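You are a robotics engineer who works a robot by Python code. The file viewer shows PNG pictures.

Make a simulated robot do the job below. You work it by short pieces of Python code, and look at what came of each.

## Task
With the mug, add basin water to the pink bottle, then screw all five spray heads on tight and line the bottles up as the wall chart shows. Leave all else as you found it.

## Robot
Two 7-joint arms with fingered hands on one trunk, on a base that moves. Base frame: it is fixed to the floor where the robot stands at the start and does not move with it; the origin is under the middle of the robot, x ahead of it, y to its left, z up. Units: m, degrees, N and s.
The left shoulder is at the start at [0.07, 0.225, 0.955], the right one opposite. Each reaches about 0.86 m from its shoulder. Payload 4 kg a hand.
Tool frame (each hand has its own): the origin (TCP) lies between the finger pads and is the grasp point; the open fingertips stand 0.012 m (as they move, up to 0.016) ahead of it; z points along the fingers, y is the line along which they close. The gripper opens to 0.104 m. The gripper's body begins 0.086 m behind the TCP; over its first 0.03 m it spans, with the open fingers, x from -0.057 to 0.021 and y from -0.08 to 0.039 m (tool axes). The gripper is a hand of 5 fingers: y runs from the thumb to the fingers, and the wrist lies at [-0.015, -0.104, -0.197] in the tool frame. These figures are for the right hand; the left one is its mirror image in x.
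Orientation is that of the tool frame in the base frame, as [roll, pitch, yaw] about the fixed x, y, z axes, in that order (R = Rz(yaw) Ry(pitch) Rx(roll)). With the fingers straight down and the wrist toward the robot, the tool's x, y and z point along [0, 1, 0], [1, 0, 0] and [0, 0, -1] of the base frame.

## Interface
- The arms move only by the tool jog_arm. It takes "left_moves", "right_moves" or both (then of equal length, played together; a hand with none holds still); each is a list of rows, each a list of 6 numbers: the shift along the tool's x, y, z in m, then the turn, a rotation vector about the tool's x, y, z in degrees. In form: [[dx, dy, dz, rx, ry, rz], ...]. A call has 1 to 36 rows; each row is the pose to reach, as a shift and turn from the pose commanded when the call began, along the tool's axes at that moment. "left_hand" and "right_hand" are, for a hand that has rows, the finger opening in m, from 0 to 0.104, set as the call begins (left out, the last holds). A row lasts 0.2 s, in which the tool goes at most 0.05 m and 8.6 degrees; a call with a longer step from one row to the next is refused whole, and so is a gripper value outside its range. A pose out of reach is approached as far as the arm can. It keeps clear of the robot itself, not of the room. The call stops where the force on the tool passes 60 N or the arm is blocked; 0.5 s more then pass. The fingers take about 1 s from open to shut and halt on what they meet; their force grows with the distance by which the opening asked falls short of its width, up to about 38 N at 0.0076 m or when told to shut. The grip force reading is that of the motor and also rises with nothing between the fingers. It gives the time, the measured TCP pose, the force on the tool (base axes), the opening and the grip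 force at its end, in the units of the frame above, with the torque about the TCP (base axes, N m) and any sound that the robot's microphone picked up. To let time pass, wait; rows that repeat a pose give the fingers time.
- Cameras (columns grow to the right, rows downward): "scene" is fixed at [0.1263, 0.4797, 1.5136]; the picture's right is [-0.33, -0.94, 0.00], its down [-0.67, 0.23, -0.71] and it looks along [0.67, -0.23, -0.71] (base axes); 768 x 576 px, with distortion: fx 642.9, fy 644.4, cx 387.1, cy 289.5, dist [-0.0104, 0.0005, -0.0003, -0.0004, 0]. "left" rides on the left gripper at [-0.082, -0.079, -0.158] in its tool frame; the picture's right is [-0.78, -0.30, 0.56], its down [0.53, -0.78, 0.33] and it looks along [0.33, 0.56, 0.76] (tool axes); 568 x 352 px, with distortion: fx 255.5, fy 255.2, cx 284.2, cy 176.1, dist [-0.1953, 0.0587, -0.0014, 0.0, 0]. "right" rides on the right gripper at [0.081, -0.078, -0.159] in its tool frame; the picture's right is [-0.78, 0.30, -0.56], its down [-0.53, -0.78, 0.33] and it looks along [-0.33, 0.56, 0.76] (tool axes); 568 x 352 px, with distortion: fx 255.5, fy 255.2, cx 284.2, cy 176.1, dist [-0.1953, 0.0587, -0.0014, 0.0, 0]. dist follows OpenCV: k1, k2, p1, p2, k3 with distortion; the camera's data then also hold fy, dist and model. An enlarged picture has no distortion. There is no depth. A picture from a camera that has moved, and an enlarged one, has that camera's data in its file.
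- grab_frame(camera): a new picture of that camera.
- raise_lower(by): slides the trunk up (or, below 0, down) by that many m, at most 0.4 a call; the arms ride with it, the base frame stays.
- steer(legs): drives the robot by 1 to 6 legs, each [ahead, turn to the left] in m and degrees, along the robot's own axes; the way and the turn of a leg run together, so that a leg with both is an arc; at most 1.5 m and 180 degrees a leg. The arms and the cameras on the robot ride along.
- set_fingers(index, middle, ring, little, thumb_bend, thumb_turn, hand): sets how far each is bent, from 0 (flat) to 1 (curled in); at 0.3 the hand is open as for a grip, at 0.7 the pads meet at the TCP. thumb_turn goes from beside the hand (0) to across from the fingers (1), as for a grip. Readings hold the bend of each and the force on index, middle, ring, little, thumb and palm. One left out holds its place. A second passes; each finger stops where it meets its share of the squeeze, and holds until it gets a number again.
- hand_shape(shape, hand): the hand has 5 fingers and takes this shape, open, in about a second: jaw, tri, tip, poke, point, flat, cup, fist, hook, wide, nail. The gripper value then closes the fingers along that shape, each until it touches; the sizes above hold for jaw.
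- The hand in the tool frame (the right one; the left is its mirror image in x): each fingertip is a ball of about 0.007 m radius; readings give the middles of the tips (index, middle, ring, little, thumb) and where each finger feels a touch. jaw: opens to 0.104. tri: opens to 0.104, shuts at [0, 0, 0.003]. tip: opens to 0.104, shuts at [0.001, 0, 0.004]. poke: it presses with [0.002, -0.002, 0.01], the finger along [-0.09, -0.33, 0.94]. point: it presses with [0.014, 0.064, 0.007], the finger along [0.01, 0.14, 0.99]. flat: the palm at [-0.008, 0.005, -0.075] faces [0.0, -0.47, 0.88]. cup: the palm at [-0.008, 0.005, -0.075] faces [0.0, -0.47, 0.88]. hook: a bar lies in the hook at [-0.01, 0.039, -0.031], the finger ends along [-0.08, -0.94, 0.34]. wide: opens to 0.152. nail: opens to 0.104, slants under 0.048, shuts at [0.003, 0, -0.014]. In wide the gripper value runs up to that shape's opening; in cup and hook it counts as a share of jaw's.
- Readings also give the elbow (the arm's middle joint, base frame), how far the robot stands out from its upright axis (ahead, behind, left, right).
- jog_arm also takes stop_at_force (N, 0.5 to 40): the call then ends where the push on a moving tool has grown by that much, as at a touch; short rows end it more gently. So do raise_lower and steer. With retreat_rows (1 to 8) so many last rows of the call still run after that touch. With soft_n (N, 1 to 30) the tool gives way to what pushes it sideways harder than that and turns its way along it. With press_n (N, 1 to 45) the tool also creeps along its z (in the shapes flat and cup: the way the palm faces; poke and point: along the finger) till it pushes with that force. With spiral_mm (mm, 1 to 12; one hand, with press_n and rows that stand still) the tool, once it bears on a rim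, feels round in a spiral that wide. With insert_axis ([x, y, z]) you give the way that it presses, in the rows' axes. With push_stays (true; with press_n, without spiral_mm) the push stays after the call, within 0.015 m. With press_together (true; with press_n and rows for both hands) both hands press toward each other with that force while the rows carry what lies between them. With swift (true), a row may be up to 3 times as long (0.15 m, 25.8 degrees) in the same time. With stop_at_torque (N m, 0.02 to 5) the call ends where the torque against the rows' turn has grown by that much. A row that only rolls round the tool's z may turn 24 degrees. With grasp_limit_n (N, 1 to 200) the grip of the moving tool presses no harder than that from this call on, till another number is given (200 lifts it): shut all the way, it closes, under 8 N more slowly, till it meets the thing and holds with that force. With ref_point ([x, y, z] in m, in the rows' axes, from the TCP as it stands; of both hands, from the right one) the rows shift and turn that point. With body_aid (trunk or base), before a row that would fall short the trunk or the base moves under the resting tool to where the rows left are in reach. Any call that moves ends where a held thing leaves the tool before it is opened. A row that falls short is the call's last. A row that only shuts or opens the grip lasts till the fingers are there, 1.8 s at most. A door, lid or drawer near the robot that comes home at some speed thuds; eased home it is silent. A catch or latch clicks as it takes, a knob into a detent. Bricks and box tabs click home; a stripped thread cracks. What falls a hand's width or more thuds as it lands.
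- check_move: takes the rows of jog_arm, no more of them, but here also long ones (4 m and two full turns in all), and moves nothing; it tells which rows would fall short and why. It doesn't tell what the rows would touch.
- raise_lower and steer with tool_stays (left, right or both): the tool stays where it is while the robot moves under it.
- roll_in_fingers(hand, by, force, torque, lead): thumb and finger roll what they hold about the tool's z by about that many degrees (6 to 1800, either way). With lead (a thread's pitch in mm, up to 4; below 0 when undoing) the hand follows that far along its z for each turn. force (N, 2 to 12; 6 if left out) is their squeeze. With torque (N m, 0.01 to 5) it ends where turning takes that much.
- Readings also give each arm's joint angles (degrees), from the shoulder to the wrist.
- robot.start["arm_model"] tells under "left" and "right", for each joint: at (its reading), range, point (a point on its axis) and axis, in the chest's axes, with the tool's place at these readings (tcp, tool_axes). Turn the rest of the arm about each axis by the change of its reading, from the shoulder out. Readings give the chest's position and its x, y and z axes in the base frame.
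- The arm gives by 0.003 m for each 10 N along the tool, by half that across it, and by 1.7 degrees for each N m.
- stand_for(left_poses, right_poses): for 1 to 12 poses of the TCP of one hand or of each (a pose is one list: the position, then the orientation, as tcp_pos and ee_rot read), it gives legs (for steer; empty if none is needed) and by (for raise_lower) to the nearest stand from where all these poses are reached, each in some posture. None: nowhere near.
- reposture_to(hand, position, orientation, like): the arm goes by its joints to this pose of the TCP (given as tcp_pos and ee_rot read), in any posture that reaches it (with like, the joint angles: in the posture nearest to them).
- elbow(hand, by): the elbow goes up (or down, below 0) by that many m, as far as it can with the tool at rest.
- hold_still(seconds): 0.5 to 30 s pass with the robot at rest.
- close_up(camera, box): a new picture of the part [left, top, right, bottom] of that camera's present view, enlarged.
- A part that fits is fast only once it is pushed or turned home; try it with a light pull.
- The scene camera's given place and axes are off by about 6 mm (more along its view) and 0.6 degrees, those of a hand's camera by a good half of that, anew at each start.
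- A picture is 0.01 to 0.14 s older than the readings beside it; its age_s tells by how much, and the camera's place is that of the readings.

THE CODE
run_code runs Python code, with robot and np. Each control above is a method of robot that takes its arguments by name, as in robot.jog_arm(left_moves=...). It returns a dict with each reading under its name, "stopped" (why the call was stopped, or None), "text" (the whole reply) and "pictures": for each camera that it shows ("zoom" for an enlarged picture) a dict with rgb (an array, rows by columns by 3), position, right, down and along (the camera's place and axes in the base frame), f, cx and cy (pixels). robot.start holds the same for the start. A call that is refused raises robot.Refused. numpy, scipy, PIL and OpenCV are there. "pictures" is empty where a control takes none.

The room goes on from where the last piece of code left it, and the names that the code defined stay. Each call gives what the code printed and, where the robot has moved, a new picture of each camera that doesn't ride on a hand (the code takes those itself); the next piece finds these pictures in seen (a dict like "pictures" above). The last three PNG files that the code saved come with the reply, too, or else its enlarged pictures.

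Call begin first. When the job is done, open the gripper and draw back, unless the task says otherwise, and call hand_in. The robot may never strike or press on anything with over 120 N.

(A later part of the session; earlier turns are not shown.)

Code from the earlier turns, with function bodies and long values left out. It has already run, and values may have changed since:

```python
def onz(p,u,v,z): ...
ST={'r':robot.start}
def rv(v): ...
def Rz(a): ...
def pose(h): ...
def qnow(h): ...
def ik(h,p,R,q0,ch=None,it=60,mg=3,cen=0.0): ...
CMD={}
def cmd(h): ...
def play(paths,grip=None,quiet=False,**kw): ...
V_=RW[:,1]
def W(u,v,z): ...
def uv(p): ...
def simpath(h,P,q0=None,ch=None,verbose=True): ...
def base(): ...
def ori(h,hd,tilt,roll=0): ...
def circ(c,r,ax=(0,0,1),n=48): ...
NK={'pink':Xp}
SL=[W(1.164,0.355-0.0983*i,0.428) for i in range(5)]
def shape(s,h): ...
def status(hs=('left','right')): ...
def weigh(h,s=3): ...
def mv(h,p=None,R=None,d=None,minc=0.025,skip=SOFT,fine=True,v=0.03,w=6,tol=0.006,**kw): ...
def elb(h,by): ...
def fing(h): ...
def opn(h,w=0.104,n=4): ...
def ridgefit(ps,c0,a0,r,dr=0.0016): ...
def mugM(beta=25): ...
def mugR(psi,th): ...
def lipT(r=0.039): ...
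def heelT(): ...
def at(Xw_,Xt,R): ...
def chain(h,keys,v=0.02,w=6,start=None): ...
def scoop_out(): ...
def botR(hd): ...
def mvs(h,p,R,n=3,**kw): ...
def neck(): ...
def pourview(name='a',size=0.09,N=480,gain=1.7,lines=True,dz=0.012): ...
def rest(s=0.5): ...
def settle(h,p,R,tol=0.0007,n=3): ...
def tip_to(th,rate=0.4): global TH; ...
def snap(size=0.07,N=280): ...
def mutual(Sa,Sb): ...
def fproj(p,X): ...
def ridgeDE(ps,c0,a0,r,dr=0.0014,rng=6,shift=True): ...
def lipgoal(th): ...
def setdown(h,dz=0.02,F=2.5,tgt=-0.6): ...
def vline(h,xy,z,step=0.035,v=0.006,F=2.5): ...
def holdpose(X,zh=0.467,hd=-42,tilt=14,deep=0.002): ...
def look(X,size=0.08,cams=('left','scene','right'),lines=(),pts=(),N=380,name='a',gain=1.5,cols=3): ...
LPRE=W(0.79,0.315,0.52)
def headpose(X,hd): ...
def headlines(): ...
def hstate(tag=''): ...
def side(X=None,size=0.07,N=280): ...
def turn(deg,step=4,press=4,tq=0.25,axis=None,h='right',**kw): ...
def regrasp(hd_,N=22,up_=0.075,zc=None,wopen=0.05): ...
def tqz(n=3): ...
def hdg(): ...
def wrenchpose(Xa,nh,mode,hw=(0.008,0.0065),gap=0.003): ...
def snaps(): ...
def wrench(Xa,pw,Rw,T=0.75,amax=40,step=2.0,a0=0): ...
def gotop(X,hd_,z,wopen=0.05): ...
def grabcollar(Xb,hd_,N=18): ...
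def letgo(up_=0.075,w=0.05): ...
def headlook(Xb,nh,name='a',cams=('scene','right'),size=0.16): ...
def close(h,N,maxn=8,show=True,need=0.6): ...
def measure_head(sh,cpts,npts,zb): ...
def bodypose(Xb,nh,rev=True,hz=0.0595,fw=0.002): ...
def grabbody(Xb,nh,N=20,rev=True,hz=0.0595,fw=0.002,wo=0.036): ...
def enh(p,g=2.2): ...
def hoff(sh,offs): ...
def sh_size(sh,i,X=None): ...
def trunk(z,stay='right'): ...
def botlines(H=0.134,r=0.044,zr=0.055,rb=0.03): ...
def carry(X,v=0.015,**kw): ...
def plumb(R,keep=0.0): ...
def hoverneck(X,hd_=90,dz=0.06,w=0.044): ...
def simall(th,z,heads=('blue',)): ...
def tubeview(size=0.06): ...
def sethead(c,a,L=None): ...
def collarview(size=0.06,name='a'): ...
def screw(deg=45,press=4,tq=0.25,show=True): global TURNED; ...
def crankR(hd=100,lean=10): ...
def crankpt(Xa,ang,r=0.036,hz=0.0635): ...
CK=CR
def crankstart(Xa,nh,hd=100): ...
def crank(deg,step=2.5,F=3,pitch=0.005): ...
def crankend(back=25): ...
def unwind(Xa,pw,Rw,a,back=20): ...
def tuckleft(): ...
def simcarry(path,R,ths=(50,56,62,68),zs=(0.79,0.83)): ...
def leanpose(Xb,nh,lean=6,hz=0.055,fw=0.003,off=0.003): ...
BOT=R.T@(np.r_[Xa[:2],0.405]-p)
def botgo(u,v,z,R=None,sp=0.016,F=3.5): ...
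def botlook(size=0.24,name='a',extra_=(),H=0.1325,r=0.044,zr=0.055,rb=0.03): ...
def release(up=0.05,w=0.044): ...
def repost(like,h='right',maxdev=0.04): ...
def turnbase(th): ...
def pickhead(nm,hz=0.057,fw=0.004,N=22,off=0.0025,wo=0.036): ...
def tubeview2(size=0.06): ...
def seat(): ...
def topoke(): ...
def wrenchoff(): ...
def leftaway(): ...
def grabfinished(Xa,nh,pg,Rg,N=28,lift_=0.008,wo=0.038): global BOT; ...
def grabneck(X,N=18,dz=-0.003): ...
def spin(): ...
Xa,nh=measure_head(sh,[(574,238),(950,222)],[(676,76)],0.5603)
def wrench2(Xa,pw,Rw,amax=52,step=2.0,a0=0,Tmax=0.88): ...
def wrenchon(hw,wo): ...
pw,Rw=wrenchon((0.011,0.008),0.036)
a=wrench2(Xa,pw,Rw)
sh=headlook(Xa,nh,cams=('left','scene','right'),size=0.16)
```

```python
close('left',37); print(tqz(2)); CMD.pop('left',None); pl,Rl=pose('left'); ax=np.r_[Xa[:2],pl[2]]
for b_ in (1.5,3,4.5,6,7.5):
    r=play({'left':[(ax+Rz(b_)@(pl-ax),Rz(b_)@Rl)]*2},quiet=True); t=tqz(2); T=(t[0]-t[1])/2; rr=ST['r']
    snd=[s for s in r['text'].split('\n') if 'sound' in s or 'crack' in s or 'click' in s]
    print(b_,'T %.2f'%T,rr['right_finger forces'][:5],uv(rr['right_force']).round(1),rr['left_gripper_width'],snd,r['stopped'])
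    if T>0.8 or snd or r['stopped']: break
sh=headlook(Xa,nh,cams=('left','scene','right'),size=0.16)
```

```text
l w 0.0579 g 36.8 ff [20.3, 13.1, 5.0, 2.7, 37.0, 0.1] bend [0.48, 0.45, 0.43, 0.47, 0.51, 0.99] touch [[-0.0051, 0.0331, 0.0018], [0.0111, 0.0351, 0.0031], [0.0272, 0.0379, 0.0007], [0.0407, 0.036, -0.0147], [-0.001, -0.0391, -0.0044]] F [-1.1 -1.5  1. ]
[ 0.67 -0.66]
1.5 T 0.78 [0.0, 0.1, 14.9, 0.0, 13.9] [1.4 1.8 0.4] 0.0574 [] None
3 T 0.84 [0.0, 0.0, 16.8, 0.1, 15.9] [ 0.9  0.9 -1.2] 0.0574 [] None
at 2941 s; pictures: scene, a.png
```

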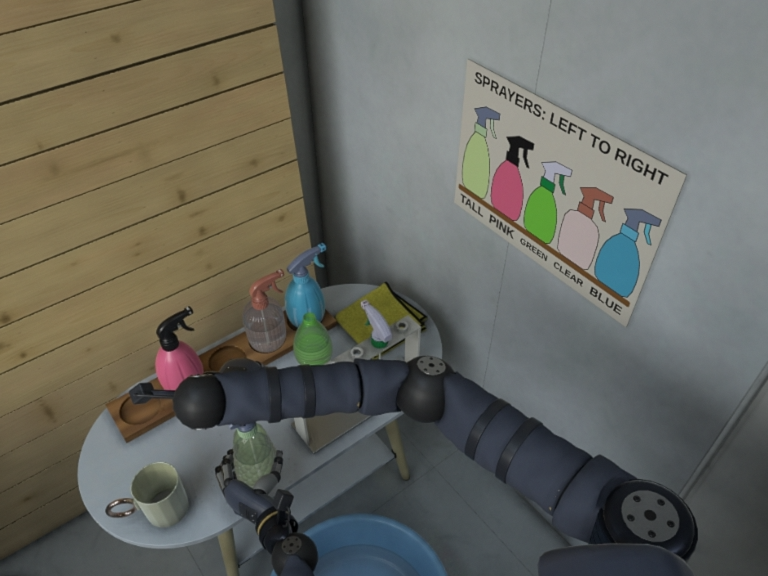

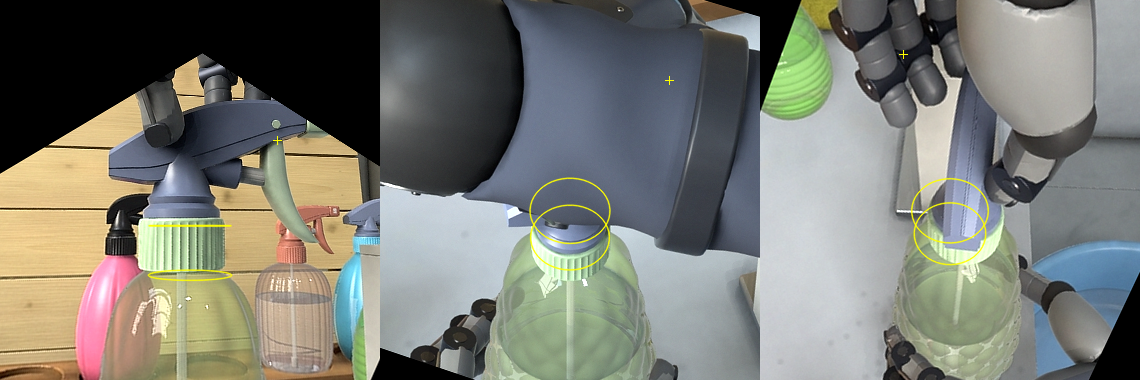

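```python
unwind(Xa,pw,Rw,a,18); wrenchoff(); fing('left'); status(('left',))
sh=look(Xa-[0,0,0.02],0.26,cams=('left','scene','right'),N=460,gain=1.7,lines=[circ(Xa,0.017)])
```

```text
[ 0.06 -0.11]
r w 0.0344 g 0.2 ff [0.0, 0.0, 0.9, 0.0, 0.8, 0.0] bend [0.57, 0.56, 0.59, 0.56, 0.58, 1.0] touch [None, None, [-0.0289, 0.0171, -0.0008], None, [0.0024, -0.0154, 0.0032]] F [-0.   0.3 -0.3]
l w 0.0568 g 36.8 ff [19.2, 12.4, 5.9, 2.1, 38.6, 0.0] bend [0.48, 0.45, 0.43, 0.47, 0.52, 0.99] touch [[-0.0056, 0.0335, 0.0017], [0.0125, 0.0357, 0.003], [0.0273, 0.0389, 0.0007], [0.0415, 0.0353, -0.0142], [-0.0001, -0.0376, -0.0038]] F [ 0.1 -1.1  0.2]
l uv [0.9058 0.2312 0.4621] q [47, -12, -68, 46, -46, -29, 172] clr (0.183, 'shelf', 6) F [ 0.1 -1.1  0.2] M [0.03 0.07 0.06] w 0.0568 g 36.8
Traceback (most recent call last):
  File "code214", line 2, in <module>
    sh=look(Xa-[0,0,0.02],0.26,cams=('left','scene','right'),N=460,gain=1.7,lines=[circ(Xa,0.017)])
  File "code84", line 9, in look
    return Sheet([zat(c,X,size*1.6) for c in cams],np.array(X),size,N=N,cols=cols,name=name,lines=lines,pts=pts,gain=gain)
                  ~~~^^^^^^^^^^^^^^
  File "code17", line 15, in zat
    return zoom(c,[u-w,v-hh,u+w,v+hh])
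  File "code17", line 8, in zoom
    def zoom(c,box): return fix(robot.close_up(camera=c,box=[int(b) for b in box])['pictures']['zoom'],c)
                                ~~~~~~~~~~~~~~^^^^^^^^^^^^^^^^^^^^^^^^^^^^^^^^^^^^
Refused: -108 is not a number from 0 to 568
at 2959 s; pictures: scene
```

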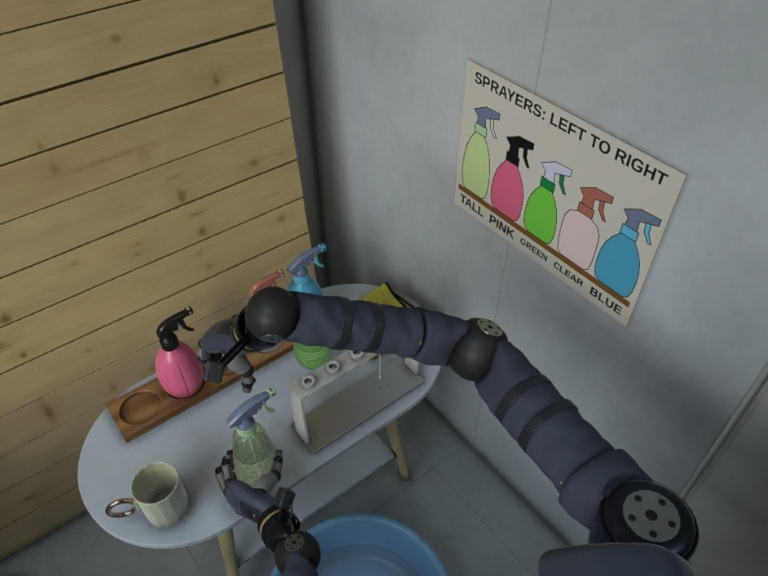

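```python
leftaway()
nh=-95; sh=headlook(Xa,nh,cams=('scene','right'),size=0.16)
for lean in (4,7):
    Rl=rv(-lean*V_)@bodypose(Xa,-90)[1]; path=[np.r_[Xa[:2],0.616],W(1.03,0.33,0.625),W(1.08,0.355,0.655),W(1.166,0.355,0.655),W(1.166,0.355,0.627)]
    print('lean',lean); simcarry(path,Rl,ths=(74,80,86),zs=(0.82,0.85))
```

```text
elbow left [0.3409 0.4288 0.4966] [30, -4, -46, 73, -32, -27, 132] left hand out of reach, approached as far as the arm can: row 1
elbow left [0.2801 0.4236 0.4661] [18, -1, -35, 95, -14, -33, 103] left hand out of reach, approached as far as the arm can: row 1
l uv [0.6175 0.1946 0.4301] q [21, 19, -57, 110, 29, -46, 89] clr (0.067, 'shelf', 6) F [ 0.4 -0.2 -0.2] M [-0.02  0.01  0.01] w 0.1015 g 0.0
lean 4
74 0.82 err 0.0097 margin 8 clear 0.104 [ 83.  60. -45.  10.  27. -57.  26.]
74 0.85 err 0.0103 margin 8 clear 0.104 [ 79.  60. -51.  10.  34. -54.  29.]
80 0.82 err 0.0050 margin 5 clear 0.100 [ 85.  67. -59.   7.  41. -55.  24.]
80 0.85 err 0.0054 margin 5 clear 0.100 [ 80.  67. -65.   7.  50. -52.  26.]
86 0.82 err 0.0035 margin 3 clear 0.098 [ 84.  75. -63.   7.  48. -54.  22.]
86 0.85 err 0.0039 margin 3 clear 0.098 [ 78.  75. -77.   7.  66. -50.  24.]
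lean 7
74 0.82 err 0.0019 margin 5 clear 0.101 [ 85.  59. -61.   7.  38. -53.  28.]
74 0.85 err 0.0027 margin 5 clear 0.101 [ 81.  59. -64.   7.  44. -50.  30.]
80 0.82 err 0.0001 margin 11 clear 0.100 [ 79.  72. -64.  19.  45. -56.  32.]
80 0.85 err 0.0001 margin 11 clear 0.100 [ 76.  71. -70.  17.  53. -52.  34.]
86 0.82 err 0.0001 margin 3 clear 0.100 [ 77.  82. -73.  22.  56. -55.  33.]
86 0.85 err 0.0002 margin 3 clear 0.100 [ 77.  82. -87.  21.  68. -50.  35.]
at 2978 s; pictures: scene, a.png
```

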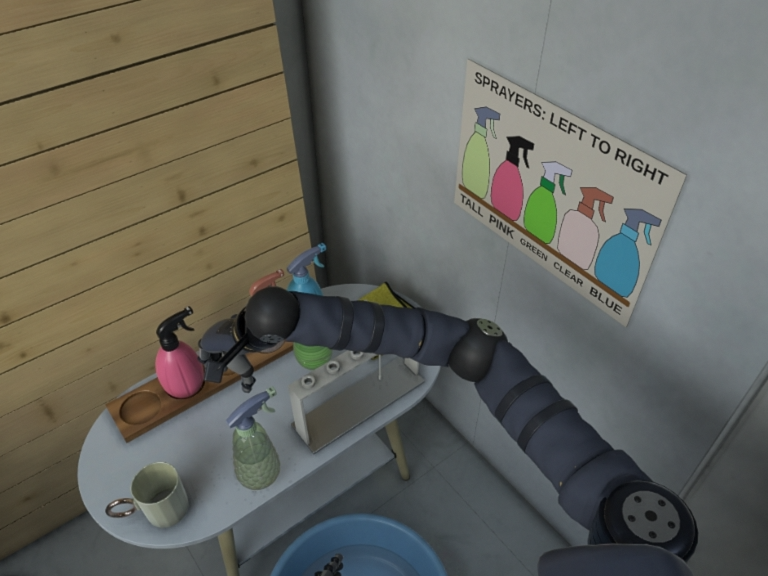

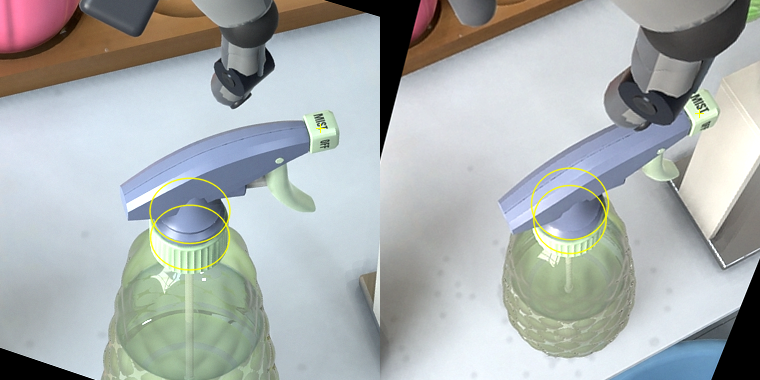

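```python
Xa,nh=measure_head(sh,[(189,238),(567,222)],[(320,121)],0.5600)
elb('left',-0.03); trunk(0.83); status(('right',)); turnbase(80); status()
pg,Rg=leanpose(Xa,nh,lean=7,hz=0.055,fw=0.003,off=0.001)
Rc=Rz(-88-nh)@Rg; path=[W(1.03,0.29,0.625),W(1.075,0.35,0.65),W(1.166,0.355,0.65),W(1.166,0.355,0.625)]
P=chain('right',[(pg,Rg)]+[(x,Rc) for x in path]); Q,me,w=simpath('right',P); print(Q[::3].round())
mv('right',pg+[0,0,0.04],Rg,grip=0.04); status(('right',))
sh=headlook(Xa,nh,cams=('scene','right'),size=0.16)
```

```text
axis [0.9001 0.2334 0.56  ] [array([0.9004, 0.2326]), array([0.8998, 0.2341])] nozzle -92 0.0567
elbow left [0.216  0.4701 0.4545] [11, 12, -45, 110, 30, -52, 74] 
r uv [0.9102 0.2325 0.6875] q [82, 36, -67, 80, 55, -80, 42] clr (0.201, 'wall', 6) F [-0.9 -0.3  0.3] M [-0.05  0.02 -0.01] w 0.0443 g 0.1
turnbase 6.668765443503648e-05 (0.18, 'wall', 6) (0.052, 'shelf', 19) [ 73. 136. -77. 111.  77. -58.  43.]
None [ 0.1911  0.1605 79.9672  0.8326]
l uv [0.3988 0.534  0.4879] q [11, 11, -45, 109, 30, -52, 74] clr (0.052, 'shelf', 16) F [-1.1  0.8  0.8] M [0.   0.01 0.02] w 0.1015 g 0.2
r uv [0.9105 0.2327 0.687 ] q [75, 136, -78, 111, 77, -58, 43] clr (0.214, 'wall', 6) F [-0.2  0.6  0.8] M [-0.02 -0.04  0.  ] w 0.0443 g 0.0
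sim right err 0.0002 clear (0.031, 'stuff', 16, 5) margin 11 q [ 77.  74. -69.  20.  53. -53.  31.]
[[ 74. 136. -79. 113.  72. -58.  49.]
 [ 72. 131. -85. 119.  53. -66.  76.]
 [ 71. 126. -88. 118.  46. -72.  86.]
 [ 71. 121. -87. 109.  48. -70.  81.]
 [ 71. 114. -85.  97.  51. -67.  74.]
 [ 71. 110. -83.  88.  52. -65.  68.]
 [ 71. 103. -79.  79.  52. -67.  64.]
 [ 73.  96. -75.  70.  51. -69.  58.]
 [ 74.  89. -73.  52.  52. -64.  48.]
 [ 82.  74. -70.  21.  50. -56.  30.]]
r uv [0.9013 0.2318 0.6546] q [68, 129, -80, 120, 52, -75, 83] clr (0.245, 'wall', 6) F [ 0.1 -0.4  0.3] M [-0.03  0.04 -0.01] w 0.0409 g 0.0
at 2998 s; pictures: scene, a.png
```

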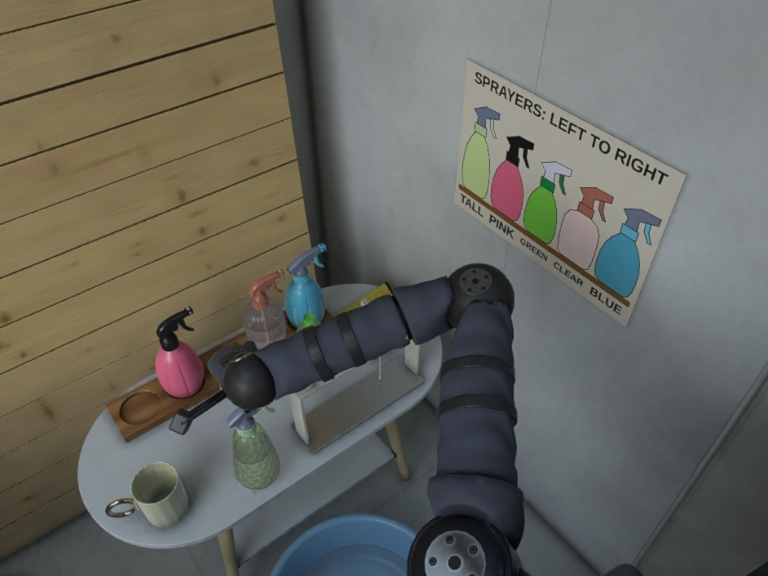

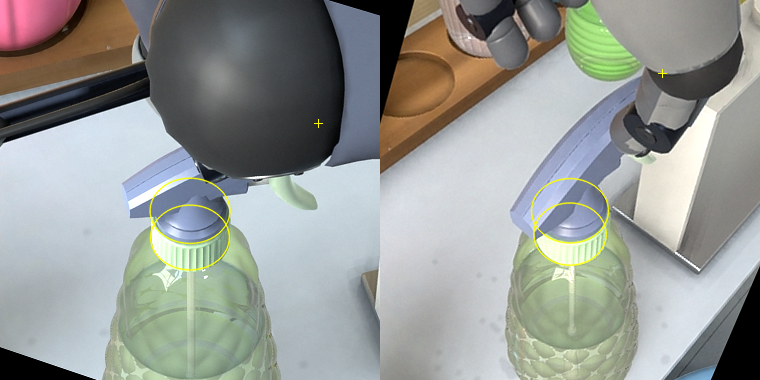

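```python
grabfinished(Xa,nh,pg,Rg,wo=0.04)
kw=dict(H=0.155,r=0.040,zr=0.025,rb=0.033); sh=botlook(**kw)
```

```text
r w 0.0057 g 27.9 ff [15.6, 8.7, 1.9, 0.1, 26.9, 0.0] bend [0.69, 0.7, 0.7, 0.71, 0.62, 1.0] touch [[0.0059, 0.0051, 0.0033], [-0.0128, 0.0035, 0.0029], [-0.0274, 0.002, -0.0016], None, [0.0005, -0.0124, 0.0029]] F [-0.3  0.1  0.1]
[ 0.1217 -0.2078 -4.36  ] [-0.0316 -0.0002 -0.01  ]
r w 0.0056 g 28.1 ff [14.8, 9.1, 2.1, 0.0, 25.9, 0.1] bend [0.69, 0.7, 0.7, 0.71, 0.62, 1.0] touch [[0.0056, 0.0046, 0.004], [-0.0103, 0.003, 0.0027], [-0.0269, 0.0025, -0.0013], None, [0.0001, -0.0121, 0.0031]] F [-0.9 -0.3 -4.9]
at 3019 s; pictures: scene, a.png
```

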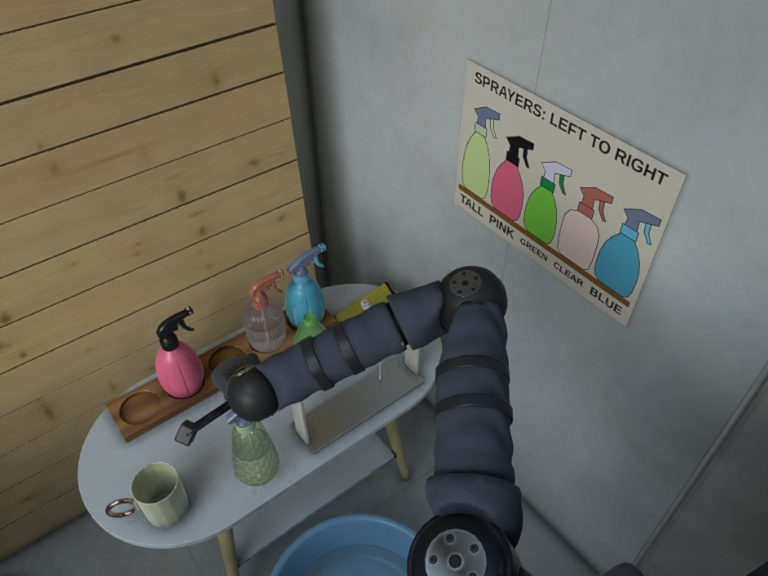

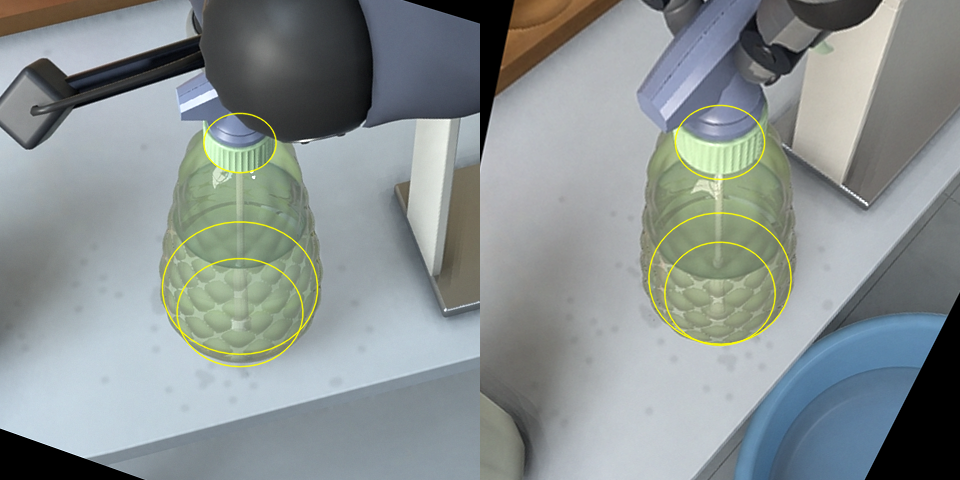

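```python
Rc=Rz(4)@cmd('right')[1]
botgo(1.03,0.285,0.416,Rc); botgo(1.06,0.35,0.443); botgo(1.16,0.356,0.443); botgo(1.16,0.356,0.436,sp=0.005); rest(); status(('right',)); fing('right')
sh=botlook(0.22,extra_=[circ(SL[0],0.04)],**kw)
```

```text
at [1.0326 0.2828 0.4154] F [-0.2 -0.  -4.3] w 0.0044 [16.5, 8.9, 2.3, 0.1, 28.0]
at [1.0597 0.3501 0.4417] F [-0.1  0.  -4.3] w 0.0043 [15.7, 8.3, 4.6, 0.1, 28.5]
at [1.161  0.3566 0.4442] F [-0.2  0.1 -4.7] w 0.0042 [15.5, 8.1, 3.9, 0.0, 27.3]
at [1.1618 0.3561 0.4355] F [ 0.9  0.3 -4.7] w 0.0044 [15.6, 7.2, 4.0, 0.1, 26.9]
r uv [1.1631 0.3537 0.6461] q [76, 76, -63, 26, 48, -58, 32] clr (0.102, 'wood', 16) F [-0.6  0.2 -5.1] M [ 0.01 -0.01 -0.01] w 0.0044 g 27.9
r w 0.0044 g 27.9 ff [15.6, 7.2, 3.9, 0.0, 26.9, 0.0] bend [0.68, 0.7, 0.71, 0.71, 0.62, 1.0] touch [[0.0051, 0.0048, 0.0035], [-0.009, 0.0019, 0.0028], [-0.0255, -0.0017, 0.0], None, [0.0012, -0.0113, 0.0033]] F [-0.6  0.2 -5.1]
at 3039 s; pictures: scene, a.png
```

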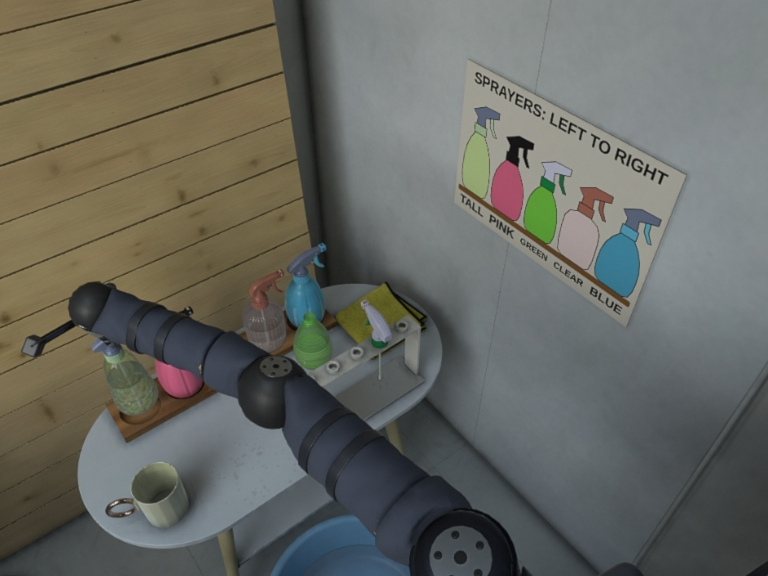

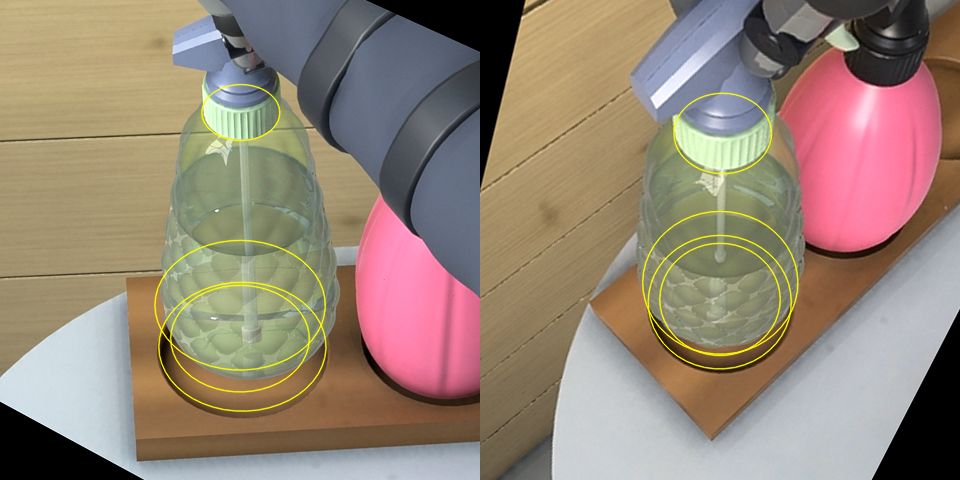

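```python
CMD.pop('right',None); mv('right',d=W(-0.003,0.003,-0.003),v=0.002,fine=False,stop_at_force=2.5,tol=0.01); rest()
shb=botlook(0.22,extra_=[circ(SL[0],0.04)],name='b',**kw)
f=setdown('right',0.026,F=3.0); p,R=pose('right'); print(uv(p+R@BOT)); fing('right')
sh=botlook(0.22,extra_=[circ(SL[0],0.04)],**kw)
```

```text
>> stopped in row 16 (right hand): the force on the tool changed by as much as was asked; the commanded pose now lies on the row's line, as far along as the tool got
stopped: stopped in row 16 (right hand): the force on the tool changed by as mu
  z 0.6268 F [ 0.25 -0.11 -3.11]
  z 0.6257 F [ 0.47 -0.55 -0.91]
  z 0.6256 F [ 0.31 -0.42  0.76]
[1.1566 0.3586 0.4152]
r w 0.0038 g 27.7 ff [15.4, 8.4, 4.6, 0.0, 27.8, 0.0] bend [0.68, 0.7, 0.71, 0.71, 0.62, 1.0] touch [[0.0046, 0.004, 0.004], [-0.0084, 0.0019, 0.0028], [-0.0274, 0.0002, 0.0002], None, [-0.0008, -0.0132, 0.0032]] F [ 0.4 -1.4  0.6]
at 3053 s; pictures: scene, b.png, a.png
```

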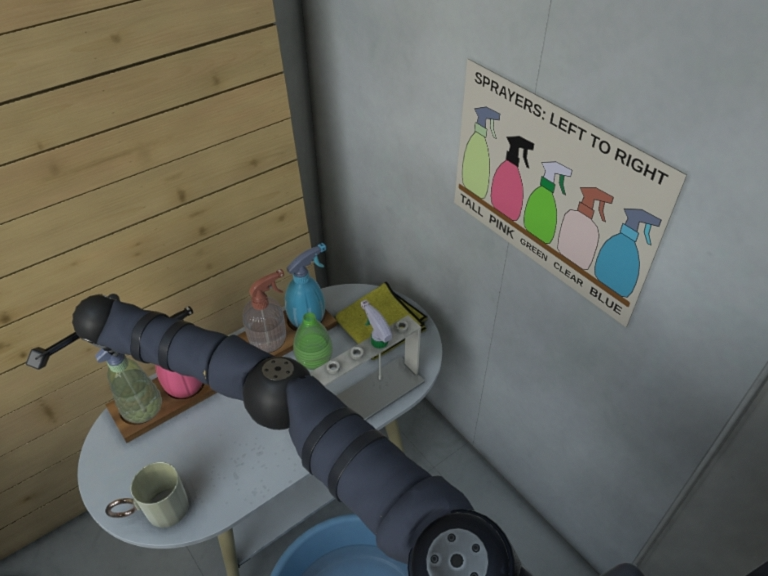

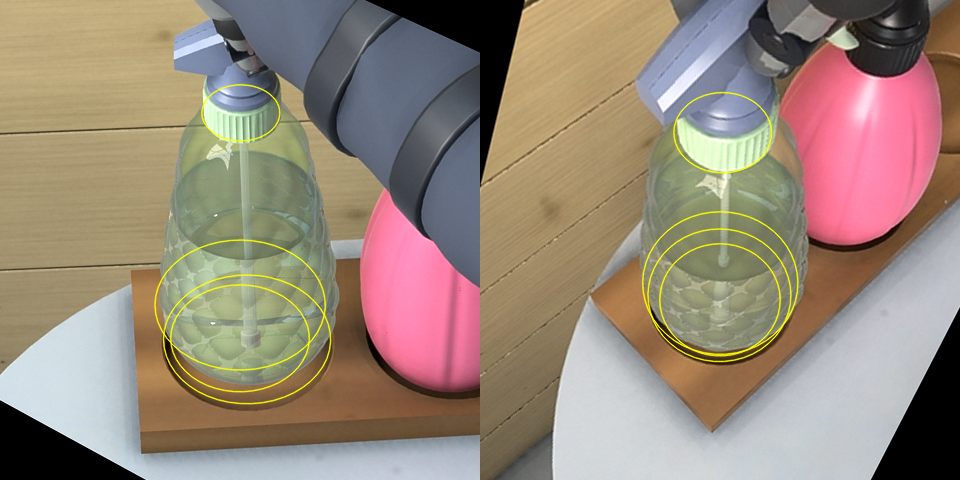

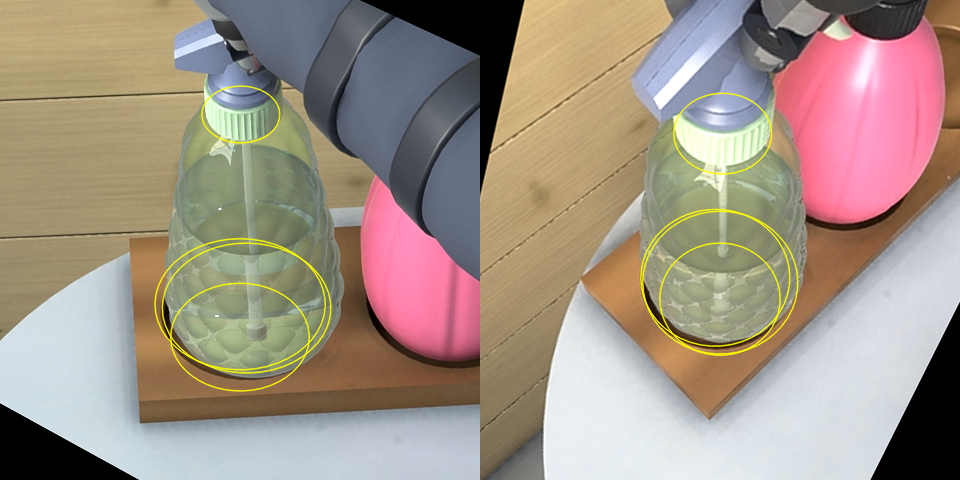

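```python
CMD.pop('right',None); r=mv('right',d=W(0.003,-0.005,0),v=0.002,fine=False,stop_at_force=3,tol=0.01); print(uv(weigh('right',1)))
release(0.045)
mv('right',W(1.09,0.32,0.71),cmd('right')[1],fine=False); rest()
sh=look(SL[0]+[0,0,0.08],0.28,cams=('scene','right'),N=480,lines=[circ(SL[0],0.04),circ(SL[0]+[0,0,0.1425],0.017)])
```

```text
[0.3222 0.053  0.32  ]
at 3068 s; pictures: scene, a.png
```

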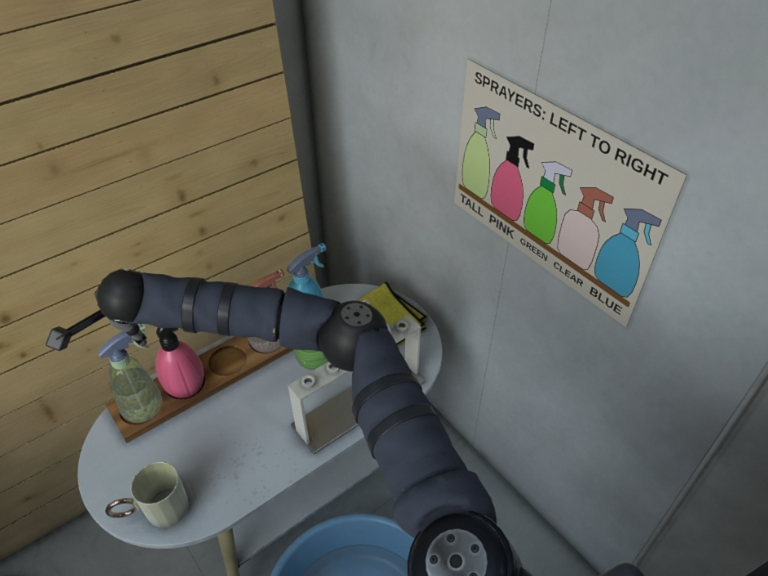

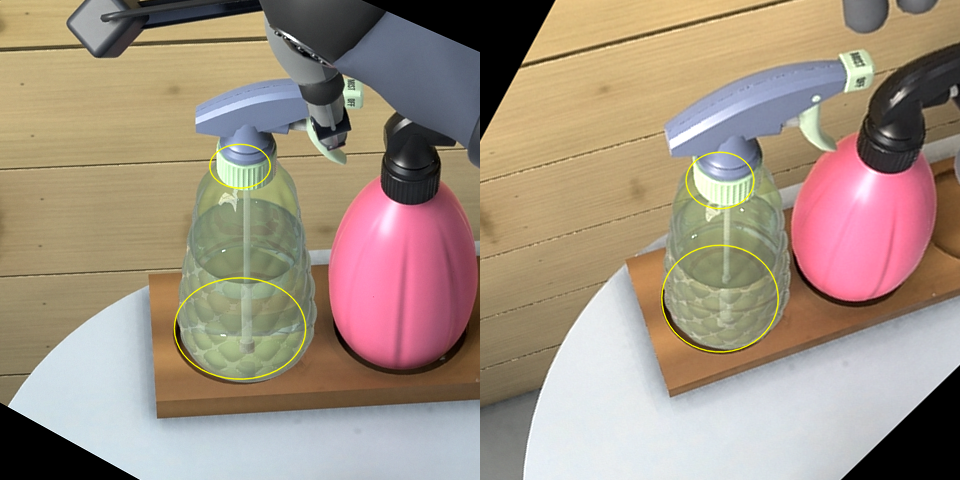

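```python
X=NK['green']; R=ori('right',74,90)
mv('right',W(1.04,0.2,0.71),ori('right',85,90),fine=False); trunk(0.81); status(('right',)); turnbase(58); status()
P=chain('right',[(np.r_[X[:2],0.70],R),(np.r_[X[:2],0.545],R),(W(1.045,0.1,0.552),R),(W(1.01,0.215,0.552),R),(W(0.904,0.233,0.552),R)]); Q,me,w=simpath('right',P); print(Q[::3].round()); assert me<0.002
shape('tri','right'); opn('right',0.044,3); mvs('right',np.r_[X[:2],0.70],R,2)
mv('right',np.r_[X[:2],0.63],R,v=0.01,stop_at_force=3); status(('right',))
sh=look(X,0.08,cams=('scene','right'),N=450,lines=[circ(X,0.0128)],name='b')
sh2=look(X-[0,0,0.02],0.28,cams=('scene','right'),N=450,lines=[circ(X,0.0128),circ(np.r_[X[:2],0.45],0.043)])
```

```text
r uv [1.0418 0.1988 0.7113] q [76, 119, -68, 79, 68, -75, 48] clr (0.215, 'wood', 16) F [ 0.2 -1.  -0.6] M [0.03 0.01 0.01] w 0.0421 g 0.1
turnbase 1.5041994240009243e-05 (0.215, 'wood', 16) (0.05, 'shelf', 19) [ 75.  81. -53.  75.  52. -87.  49.]
None [ 0.1925  0.1604 58.0068  0.8082]
l uv [0.5226 0.429  0.4622] q [11, 11, -45, 109, 31, -52, 73] clr (0.121, 'shelf', 13) F [-0.8  0.7  0.1] M [-0.04  0.01  0.02] w 0.1015 g 0.0
r uv [1.0415 0.1991 0.7109] q [73, 81, -51, 75, 51, -88, 49] clr (0.215, 'wood', 16) F [ 0.4  0.3 -0.1] M [-0.01 -0.01 -0.01] w 0.0421 g 0.1
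sim right err 0.0002 clear (-0.04, 'stuff', 16, 23) margin 28 q [ 64.  88. -73. 108.  49. -85.  99.]
[[ 73.  82. -51.  75.  52. -87.  49.]
 [ 71.  87. -51.  75.  55. -85.  49.]
 [ 69.  93. -53.  74.  59. -81.  48.]
 [ 68.  98. -55.  71.  62. -77.  46.]
 [ 68. 100. -57.  68.  64. -74.  44.]
 [ 66. 102. -63.  70.  67. -68.  47.]
 [ 64. 102. -71.  71.  69. -60.  52.]
 [ 61. 100. -78.  70.  69. -52.  57.]
 [ 60.  99. -80.  70.  68. -50.  60.]
 [ 61.  97. -77.  75.  62. -56.  67.]
 [ 62.  94. -75.  78.  59. -61.  71.]
 [ 63.  90. -74.  81.  56. -66.  75.]
 [ 65.  85. -73.  83.  52. -72.  80.]
 [ 65.  83. -72.  86.  51. -76.  83.]
 [ 64.  86. -73.  98.  50. -81.  92.]
 [ 64.  88. -73. 108.  49. -85.  99.]]
r uv [1.0644 0.0023 0.6302] q [62, 102, -68, 71, 68, -62, 52] clr (0.169, 'wall', 6) F [-0.2  0.4  0.5] M [-0.01 -0.04  0.01] w 0.0436 g 0.0
at 3093 s; pictures: scene, b.png, a.png
```

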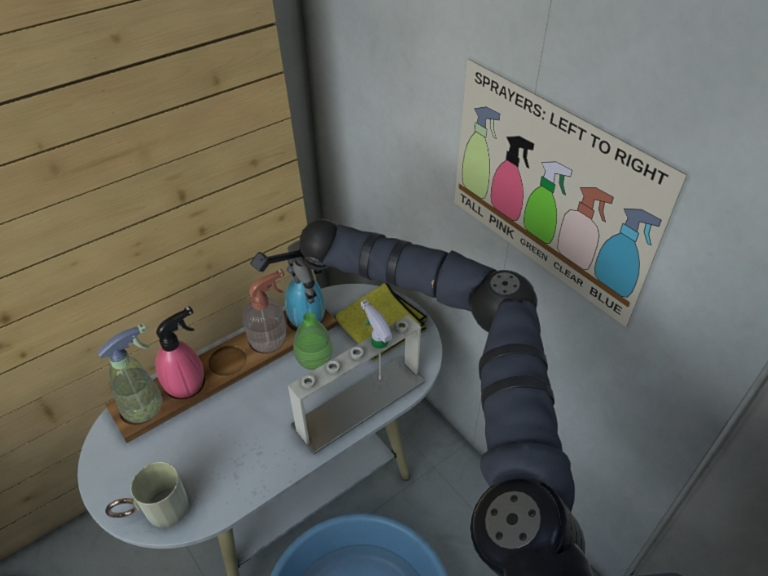

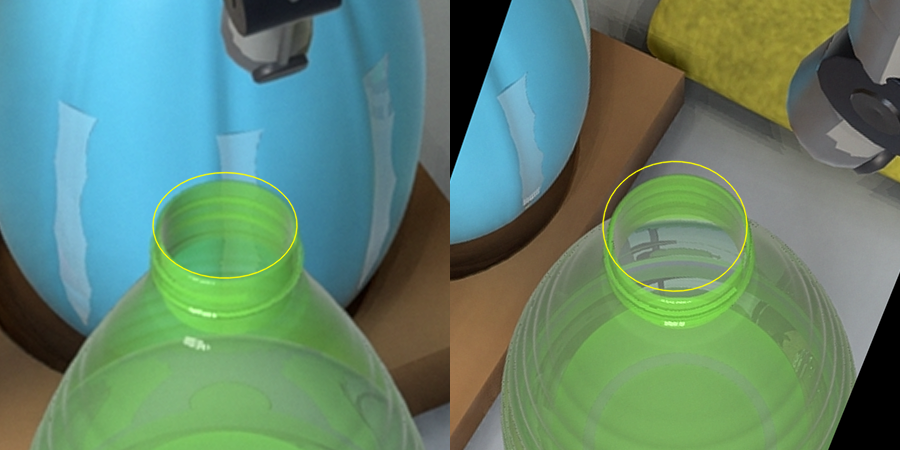

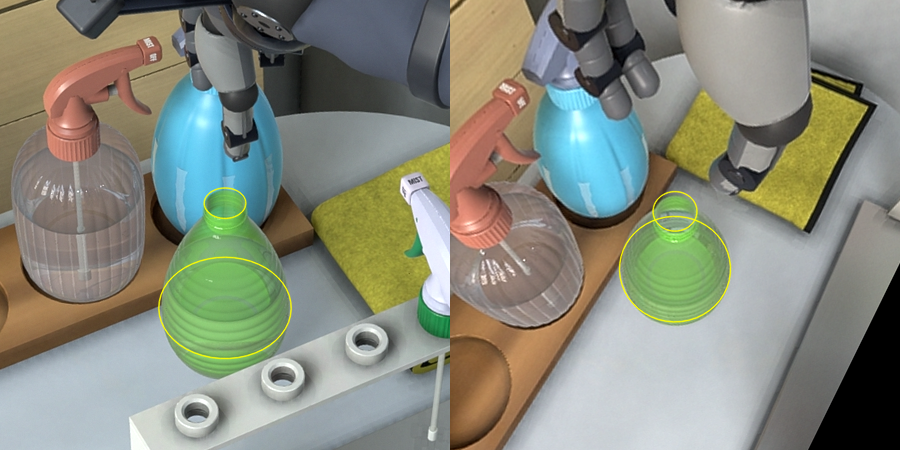

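```python
X3=sh.tri((226,232),(679,237)); X=np.mean([onz(*sh.ob(*c),0.5475) for c in ((226,232),(679,237))],0); print(uv(X)); NK['green']=X
grabneck(X)
sh=look(X-[0,0,0.05],0.24,cams=('scene','right'),N=450,lines=[circ(X,0.0128)])
```

```text
tri uv [1.0622 0.0038 0.5489] err mm [0.5 0.5]
[1.063  0.0032 0.5475]
r uv [1.0631 0.004  0.5438] q [57, 100, -78, 70, 69, -48, 60] clr (0.18, 'wall', 6) F [-0.2  1.2  0. ] M [ 0.02 -0.04 -0.02] w 0.0436 g 0.1
r w 0.0169 g 17.9 ff [8.3, 7.6, 0.0, 0.0, 16.9, 0.1] bend [0.64, 0.65, 1.0, 1.0, 0.62, 1.0] touch [[0.0061, 0.0105, 0.0041], [-0.0081, 0.0106, 0.0027], None, None, [0.0014, -0.0129, 0.0033]] F [-1.8  0.4 -1. ]
[1.0631 0.0041 0.5435] [-0.5554  0.2646 -0.04  ]
F [ 0.0274 -0.2718 -3.23  ] M [0.0093 0.0285 0.    ] p [1.0632 0.0049 0.5502]
r w 0.0164 g 17.6 ff [7.7, 8.2, 0.1, 0.0, 16.4, 0.1] bend [0.64, 0.64, 1.0, 1.0, 0.62, 1.0] touch [[0.0061, 0.0114, 0.0044], [-0.0079, 0.0103, 0.0043], None, None, [-0.0003, -0.0117, 0.0027]] F [-0.1 -0.2 -2.6]
at 3111 s; pictures: scene, a.png
```

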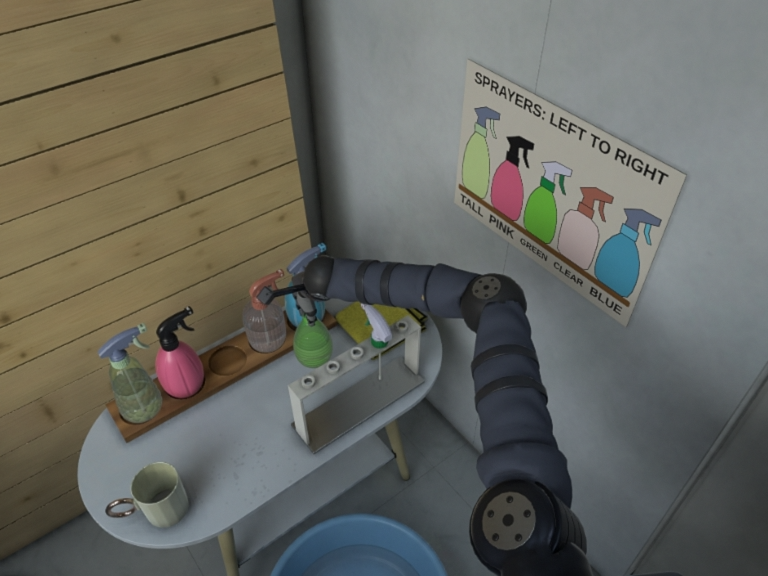

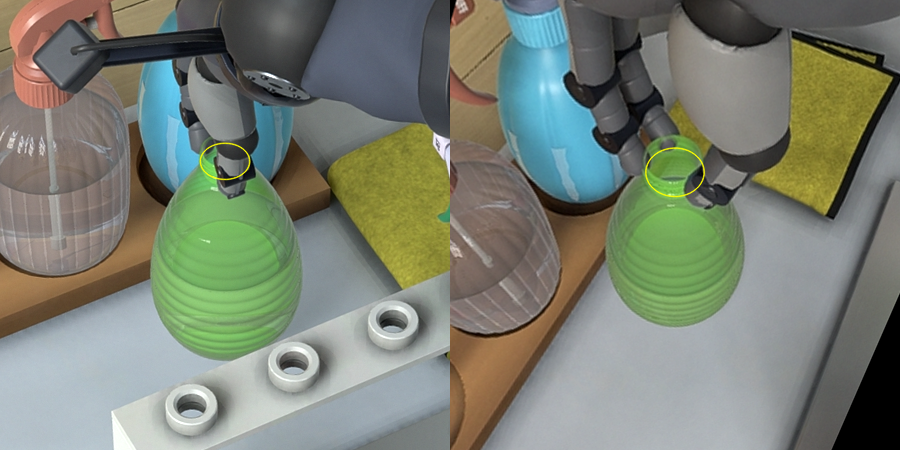

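```python
z=0.5515; R=cmd('right')[1]
keys=[(W(1.045,0.06,z),R),(W(1.04,0.17,z),R),(W(1.0,0.222,z),Rz(6)@R),(W(0.905,0.234,z),Rz(14)@R)]
Q,me,w=simpath('right',chain('right',keys,v=0.012)); assert me<0.002
for k in keys:
    r=mv('right',*k,v=0.012,fine=False,stop_at_force=3); fing('right'); assert not r['stopped']
rest(); status(('right',))
f=setdown('right',0.014,F=2.2); fing('right')
XW=W(0.904,0.234,0.5475)
sh=look(XW-[0,0,0.05],0.24,cams=('scene','right'),N=450,lines=[circ(XW,0.0128)])
```

```text
sim right err 0.0002 clear (-0.034, 'stuff', 16, 2) margin 35 q [ 60.  92. -71. 109.  49. -74.  87.]
r w 0.0162 g 18.2 ff [10.2, 9.3, 0.0, 0.0, 16.6, 0.0] bend [0.64, 0.65, 1.0, 1.0, 0.62, 1.0] touch [[0.0053, 0.0107, 0.0035], [-0.0072, 0.0102, 0.0033], None, None, [-0.0008, -0.013, 0.0028]] F [ 0.2 -0.7 -3.2]
r w 0.0163 g 18.8 ff [10.7, 8.5, 0.0, 0.1, 16.7, 0.0] bend [0.64, 0.65, 1.0, 1.0, 0.62, 1.0] touch [[0.0045, 0.0104, 0.004], [-0.0076, 0.0104, 0.0027], None, None, [0.0002, -0.0126, 0.0034]] F [-0.7  0.1 -2.6]
r w 0.0163 g 18.4 ff [10.5, 8.7, 0.1, 0.1, 16.7, 0.0] bend [0.64, 0.65, 1.0, 1.0, 0.62, 1.0] touch [[0.0051, 0.0111, 0.0038], [-0.007, 0.0102, 0.0038], None, None, [0.0003, -0.0129, 0.0034]] F [ 0.8  0.4 -3.6]
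r w 0.0149 g 18.6 ff [7.5, 7.1, 0.1, 0.0, 15.2, 0.0] bend [0.64, 0.64, 1.0, 1.0, 0.62, 1.0] touch [[0.0068, 0.0102, 0.0048], [-0.0068, 0.0105, 0.0039], None, None, [0.0001, -0.0131, 0.0028]] F [ 0.  -0.2 -3.7]
r uv [0.9065 0.2358 0.5509] q [56, 92, -68, 109, 49, -74, 87] clr (0.213, 'wall', 6) F [-0.7 -0.3 -3.7] M [-0.01  0.01 -0.02] w 0.0149 g 18.5
>> stopped in row 7 (right hand): the force on the tool changed by as much as was asked; the commanded pose now lies on the row's line, as far along as the tool got
stopped: stopped in row 7 (right hand): the force on the tool changed by as muc
  z 0.5451 F [-0.4   0.15 -1.61]
  z 0.5450 F [-0.75 -0.12 -0.21]
r w 0.0147 g 18.3 ff [8.4, 7.3, 0.1, 0.0, 16.1, 0.0] bend [0.64, 0.65, 1.0, 1.0, 0.62, 1.0] touch [[0.0071, 0.01, 0.0038], [-0.0068, 0.0102, 0.0036], None, None, [0.0011, -0.0129, 0.0035]] F [-0.1 -0.3  0.7]
at 3135 s; pictures: scene, a.png
```

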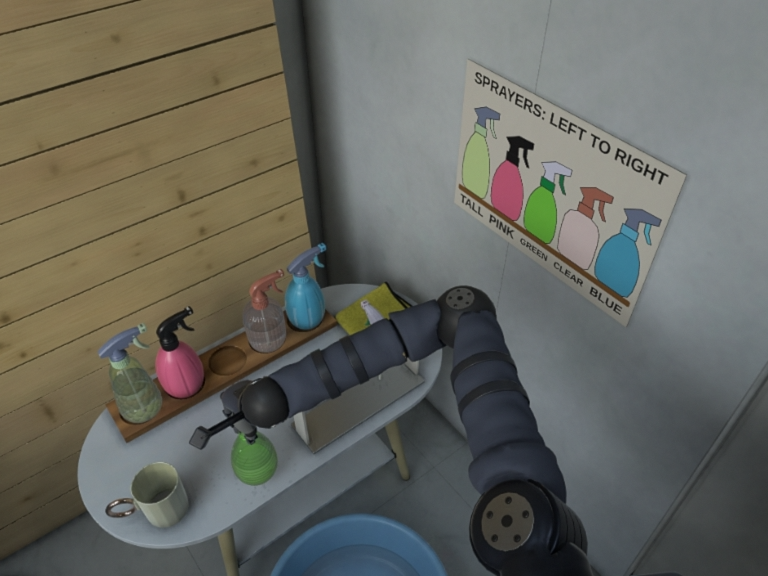

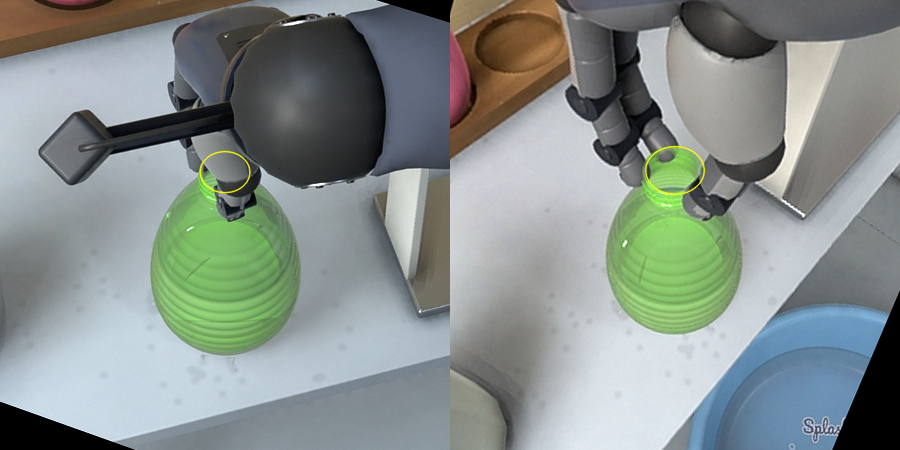

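```python
CMD.pop('right',None); opn('right',0.030,3); opn('right',0.044,3); rest(); CMD.pop('right',None)
r=mv('right',d=[0,0,0.06],v=0.008,stop_at_force=3,fine=False); assert not r['stopped']
mv('right',d=[0,0,0.10],fine=False); shape('jaw','right'); opn('right',0.04,3); rest(); status(('right',))
if qnow('right')[0]<75: repost([85,92,-75,105,58,-95,67])
turnbase(23.5); trunk(0.772); status()
XP=W(0.904,0.235,0.5475); pb,Rb=holdpose(XP,zh=0.462)
mvs('left',LPRE,Rb,3,grip=0.104); mv('left',pb-0.075*Rb[:,2],Rb); status(); print(base())
sh2=look(XP-[0,0,0.07],0.25,cams=('left','scene','right'),N=400,lines=[circ(XP,0.0128),circ(np.r_[XP[:2],0.455],0.04)],name='b')
sh=look(XP,0.06,N=400,lines=[circ(XP,0.0128)])
```

```text
r uv [0.9045 0.2351 0.7042] q [67, 91, -51, 108, 59, -96, 72] clr (0.216, 'wall', 6) F [0.5 0.6 0.8] M [ 0.03 -0.02  0.04] w 0.0406 g 0.0
repost to [ 88.  91. -72. 108.  59. -96.  71.] dev 0.001 (0.216, 'wall', 6)
None
r uv [0.9045 0.2351 0.7042] q [67, 91, -51, 108, 59, -96, 72] clr (0.216, 'wall', 6) F [-1.2  0.5  0.2] M [ 0.03 -0.02  0.  ] w 0.0406 g 0.1
turnbase 1.9347216925085113e-05 (0.216, 'wall', 6) (0.121, 'shelf', 13) [ 82.  29. -60.  78.  42. -98.  60.]
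None [ 0.1929  0.1597 22.986   0.8122]
l uv [0.6174 0.1912 0.4216] q [10, 11, -45, 108, 31, -51, 72] clr (0.125, 'shelf', 6) F [-0.3  0.2  0.1] M [ 0.04 -0.01 -0.05] w 0.1015 g 0.2
r uv [0.9066 0.2304 0.7049] q [86, 27, -58, 76, 42, -101, 58] clr (0.251, 'wall', 6) F [0.1 0.1 0.8] M [ 0.01 -0.01 -0.01] w 0.0406 g 0.0
l uv [0.8509 0.2818 0.481 ] q [29, -4, -42, 73, -21, -24, 120] clr (0.164, 'shelf', 6) F [0.1 0.3 0.3] M [-0.01  0.    0.02] w 0.1015 g 0.0
r uv [0.9058 0.2295 0.703 ] q [86, 27, -58, 76, 42, -101, 58] clr (0.251, 'wall', 6) F [-1.   0.3  0.8] M [-0.02  0.02  0.  ] w 0.0406 g 0.1
[ 0.1921  0.1612 23.0102  0.7727]
at 3169 s; pictures: scene, b.png, a.png
```

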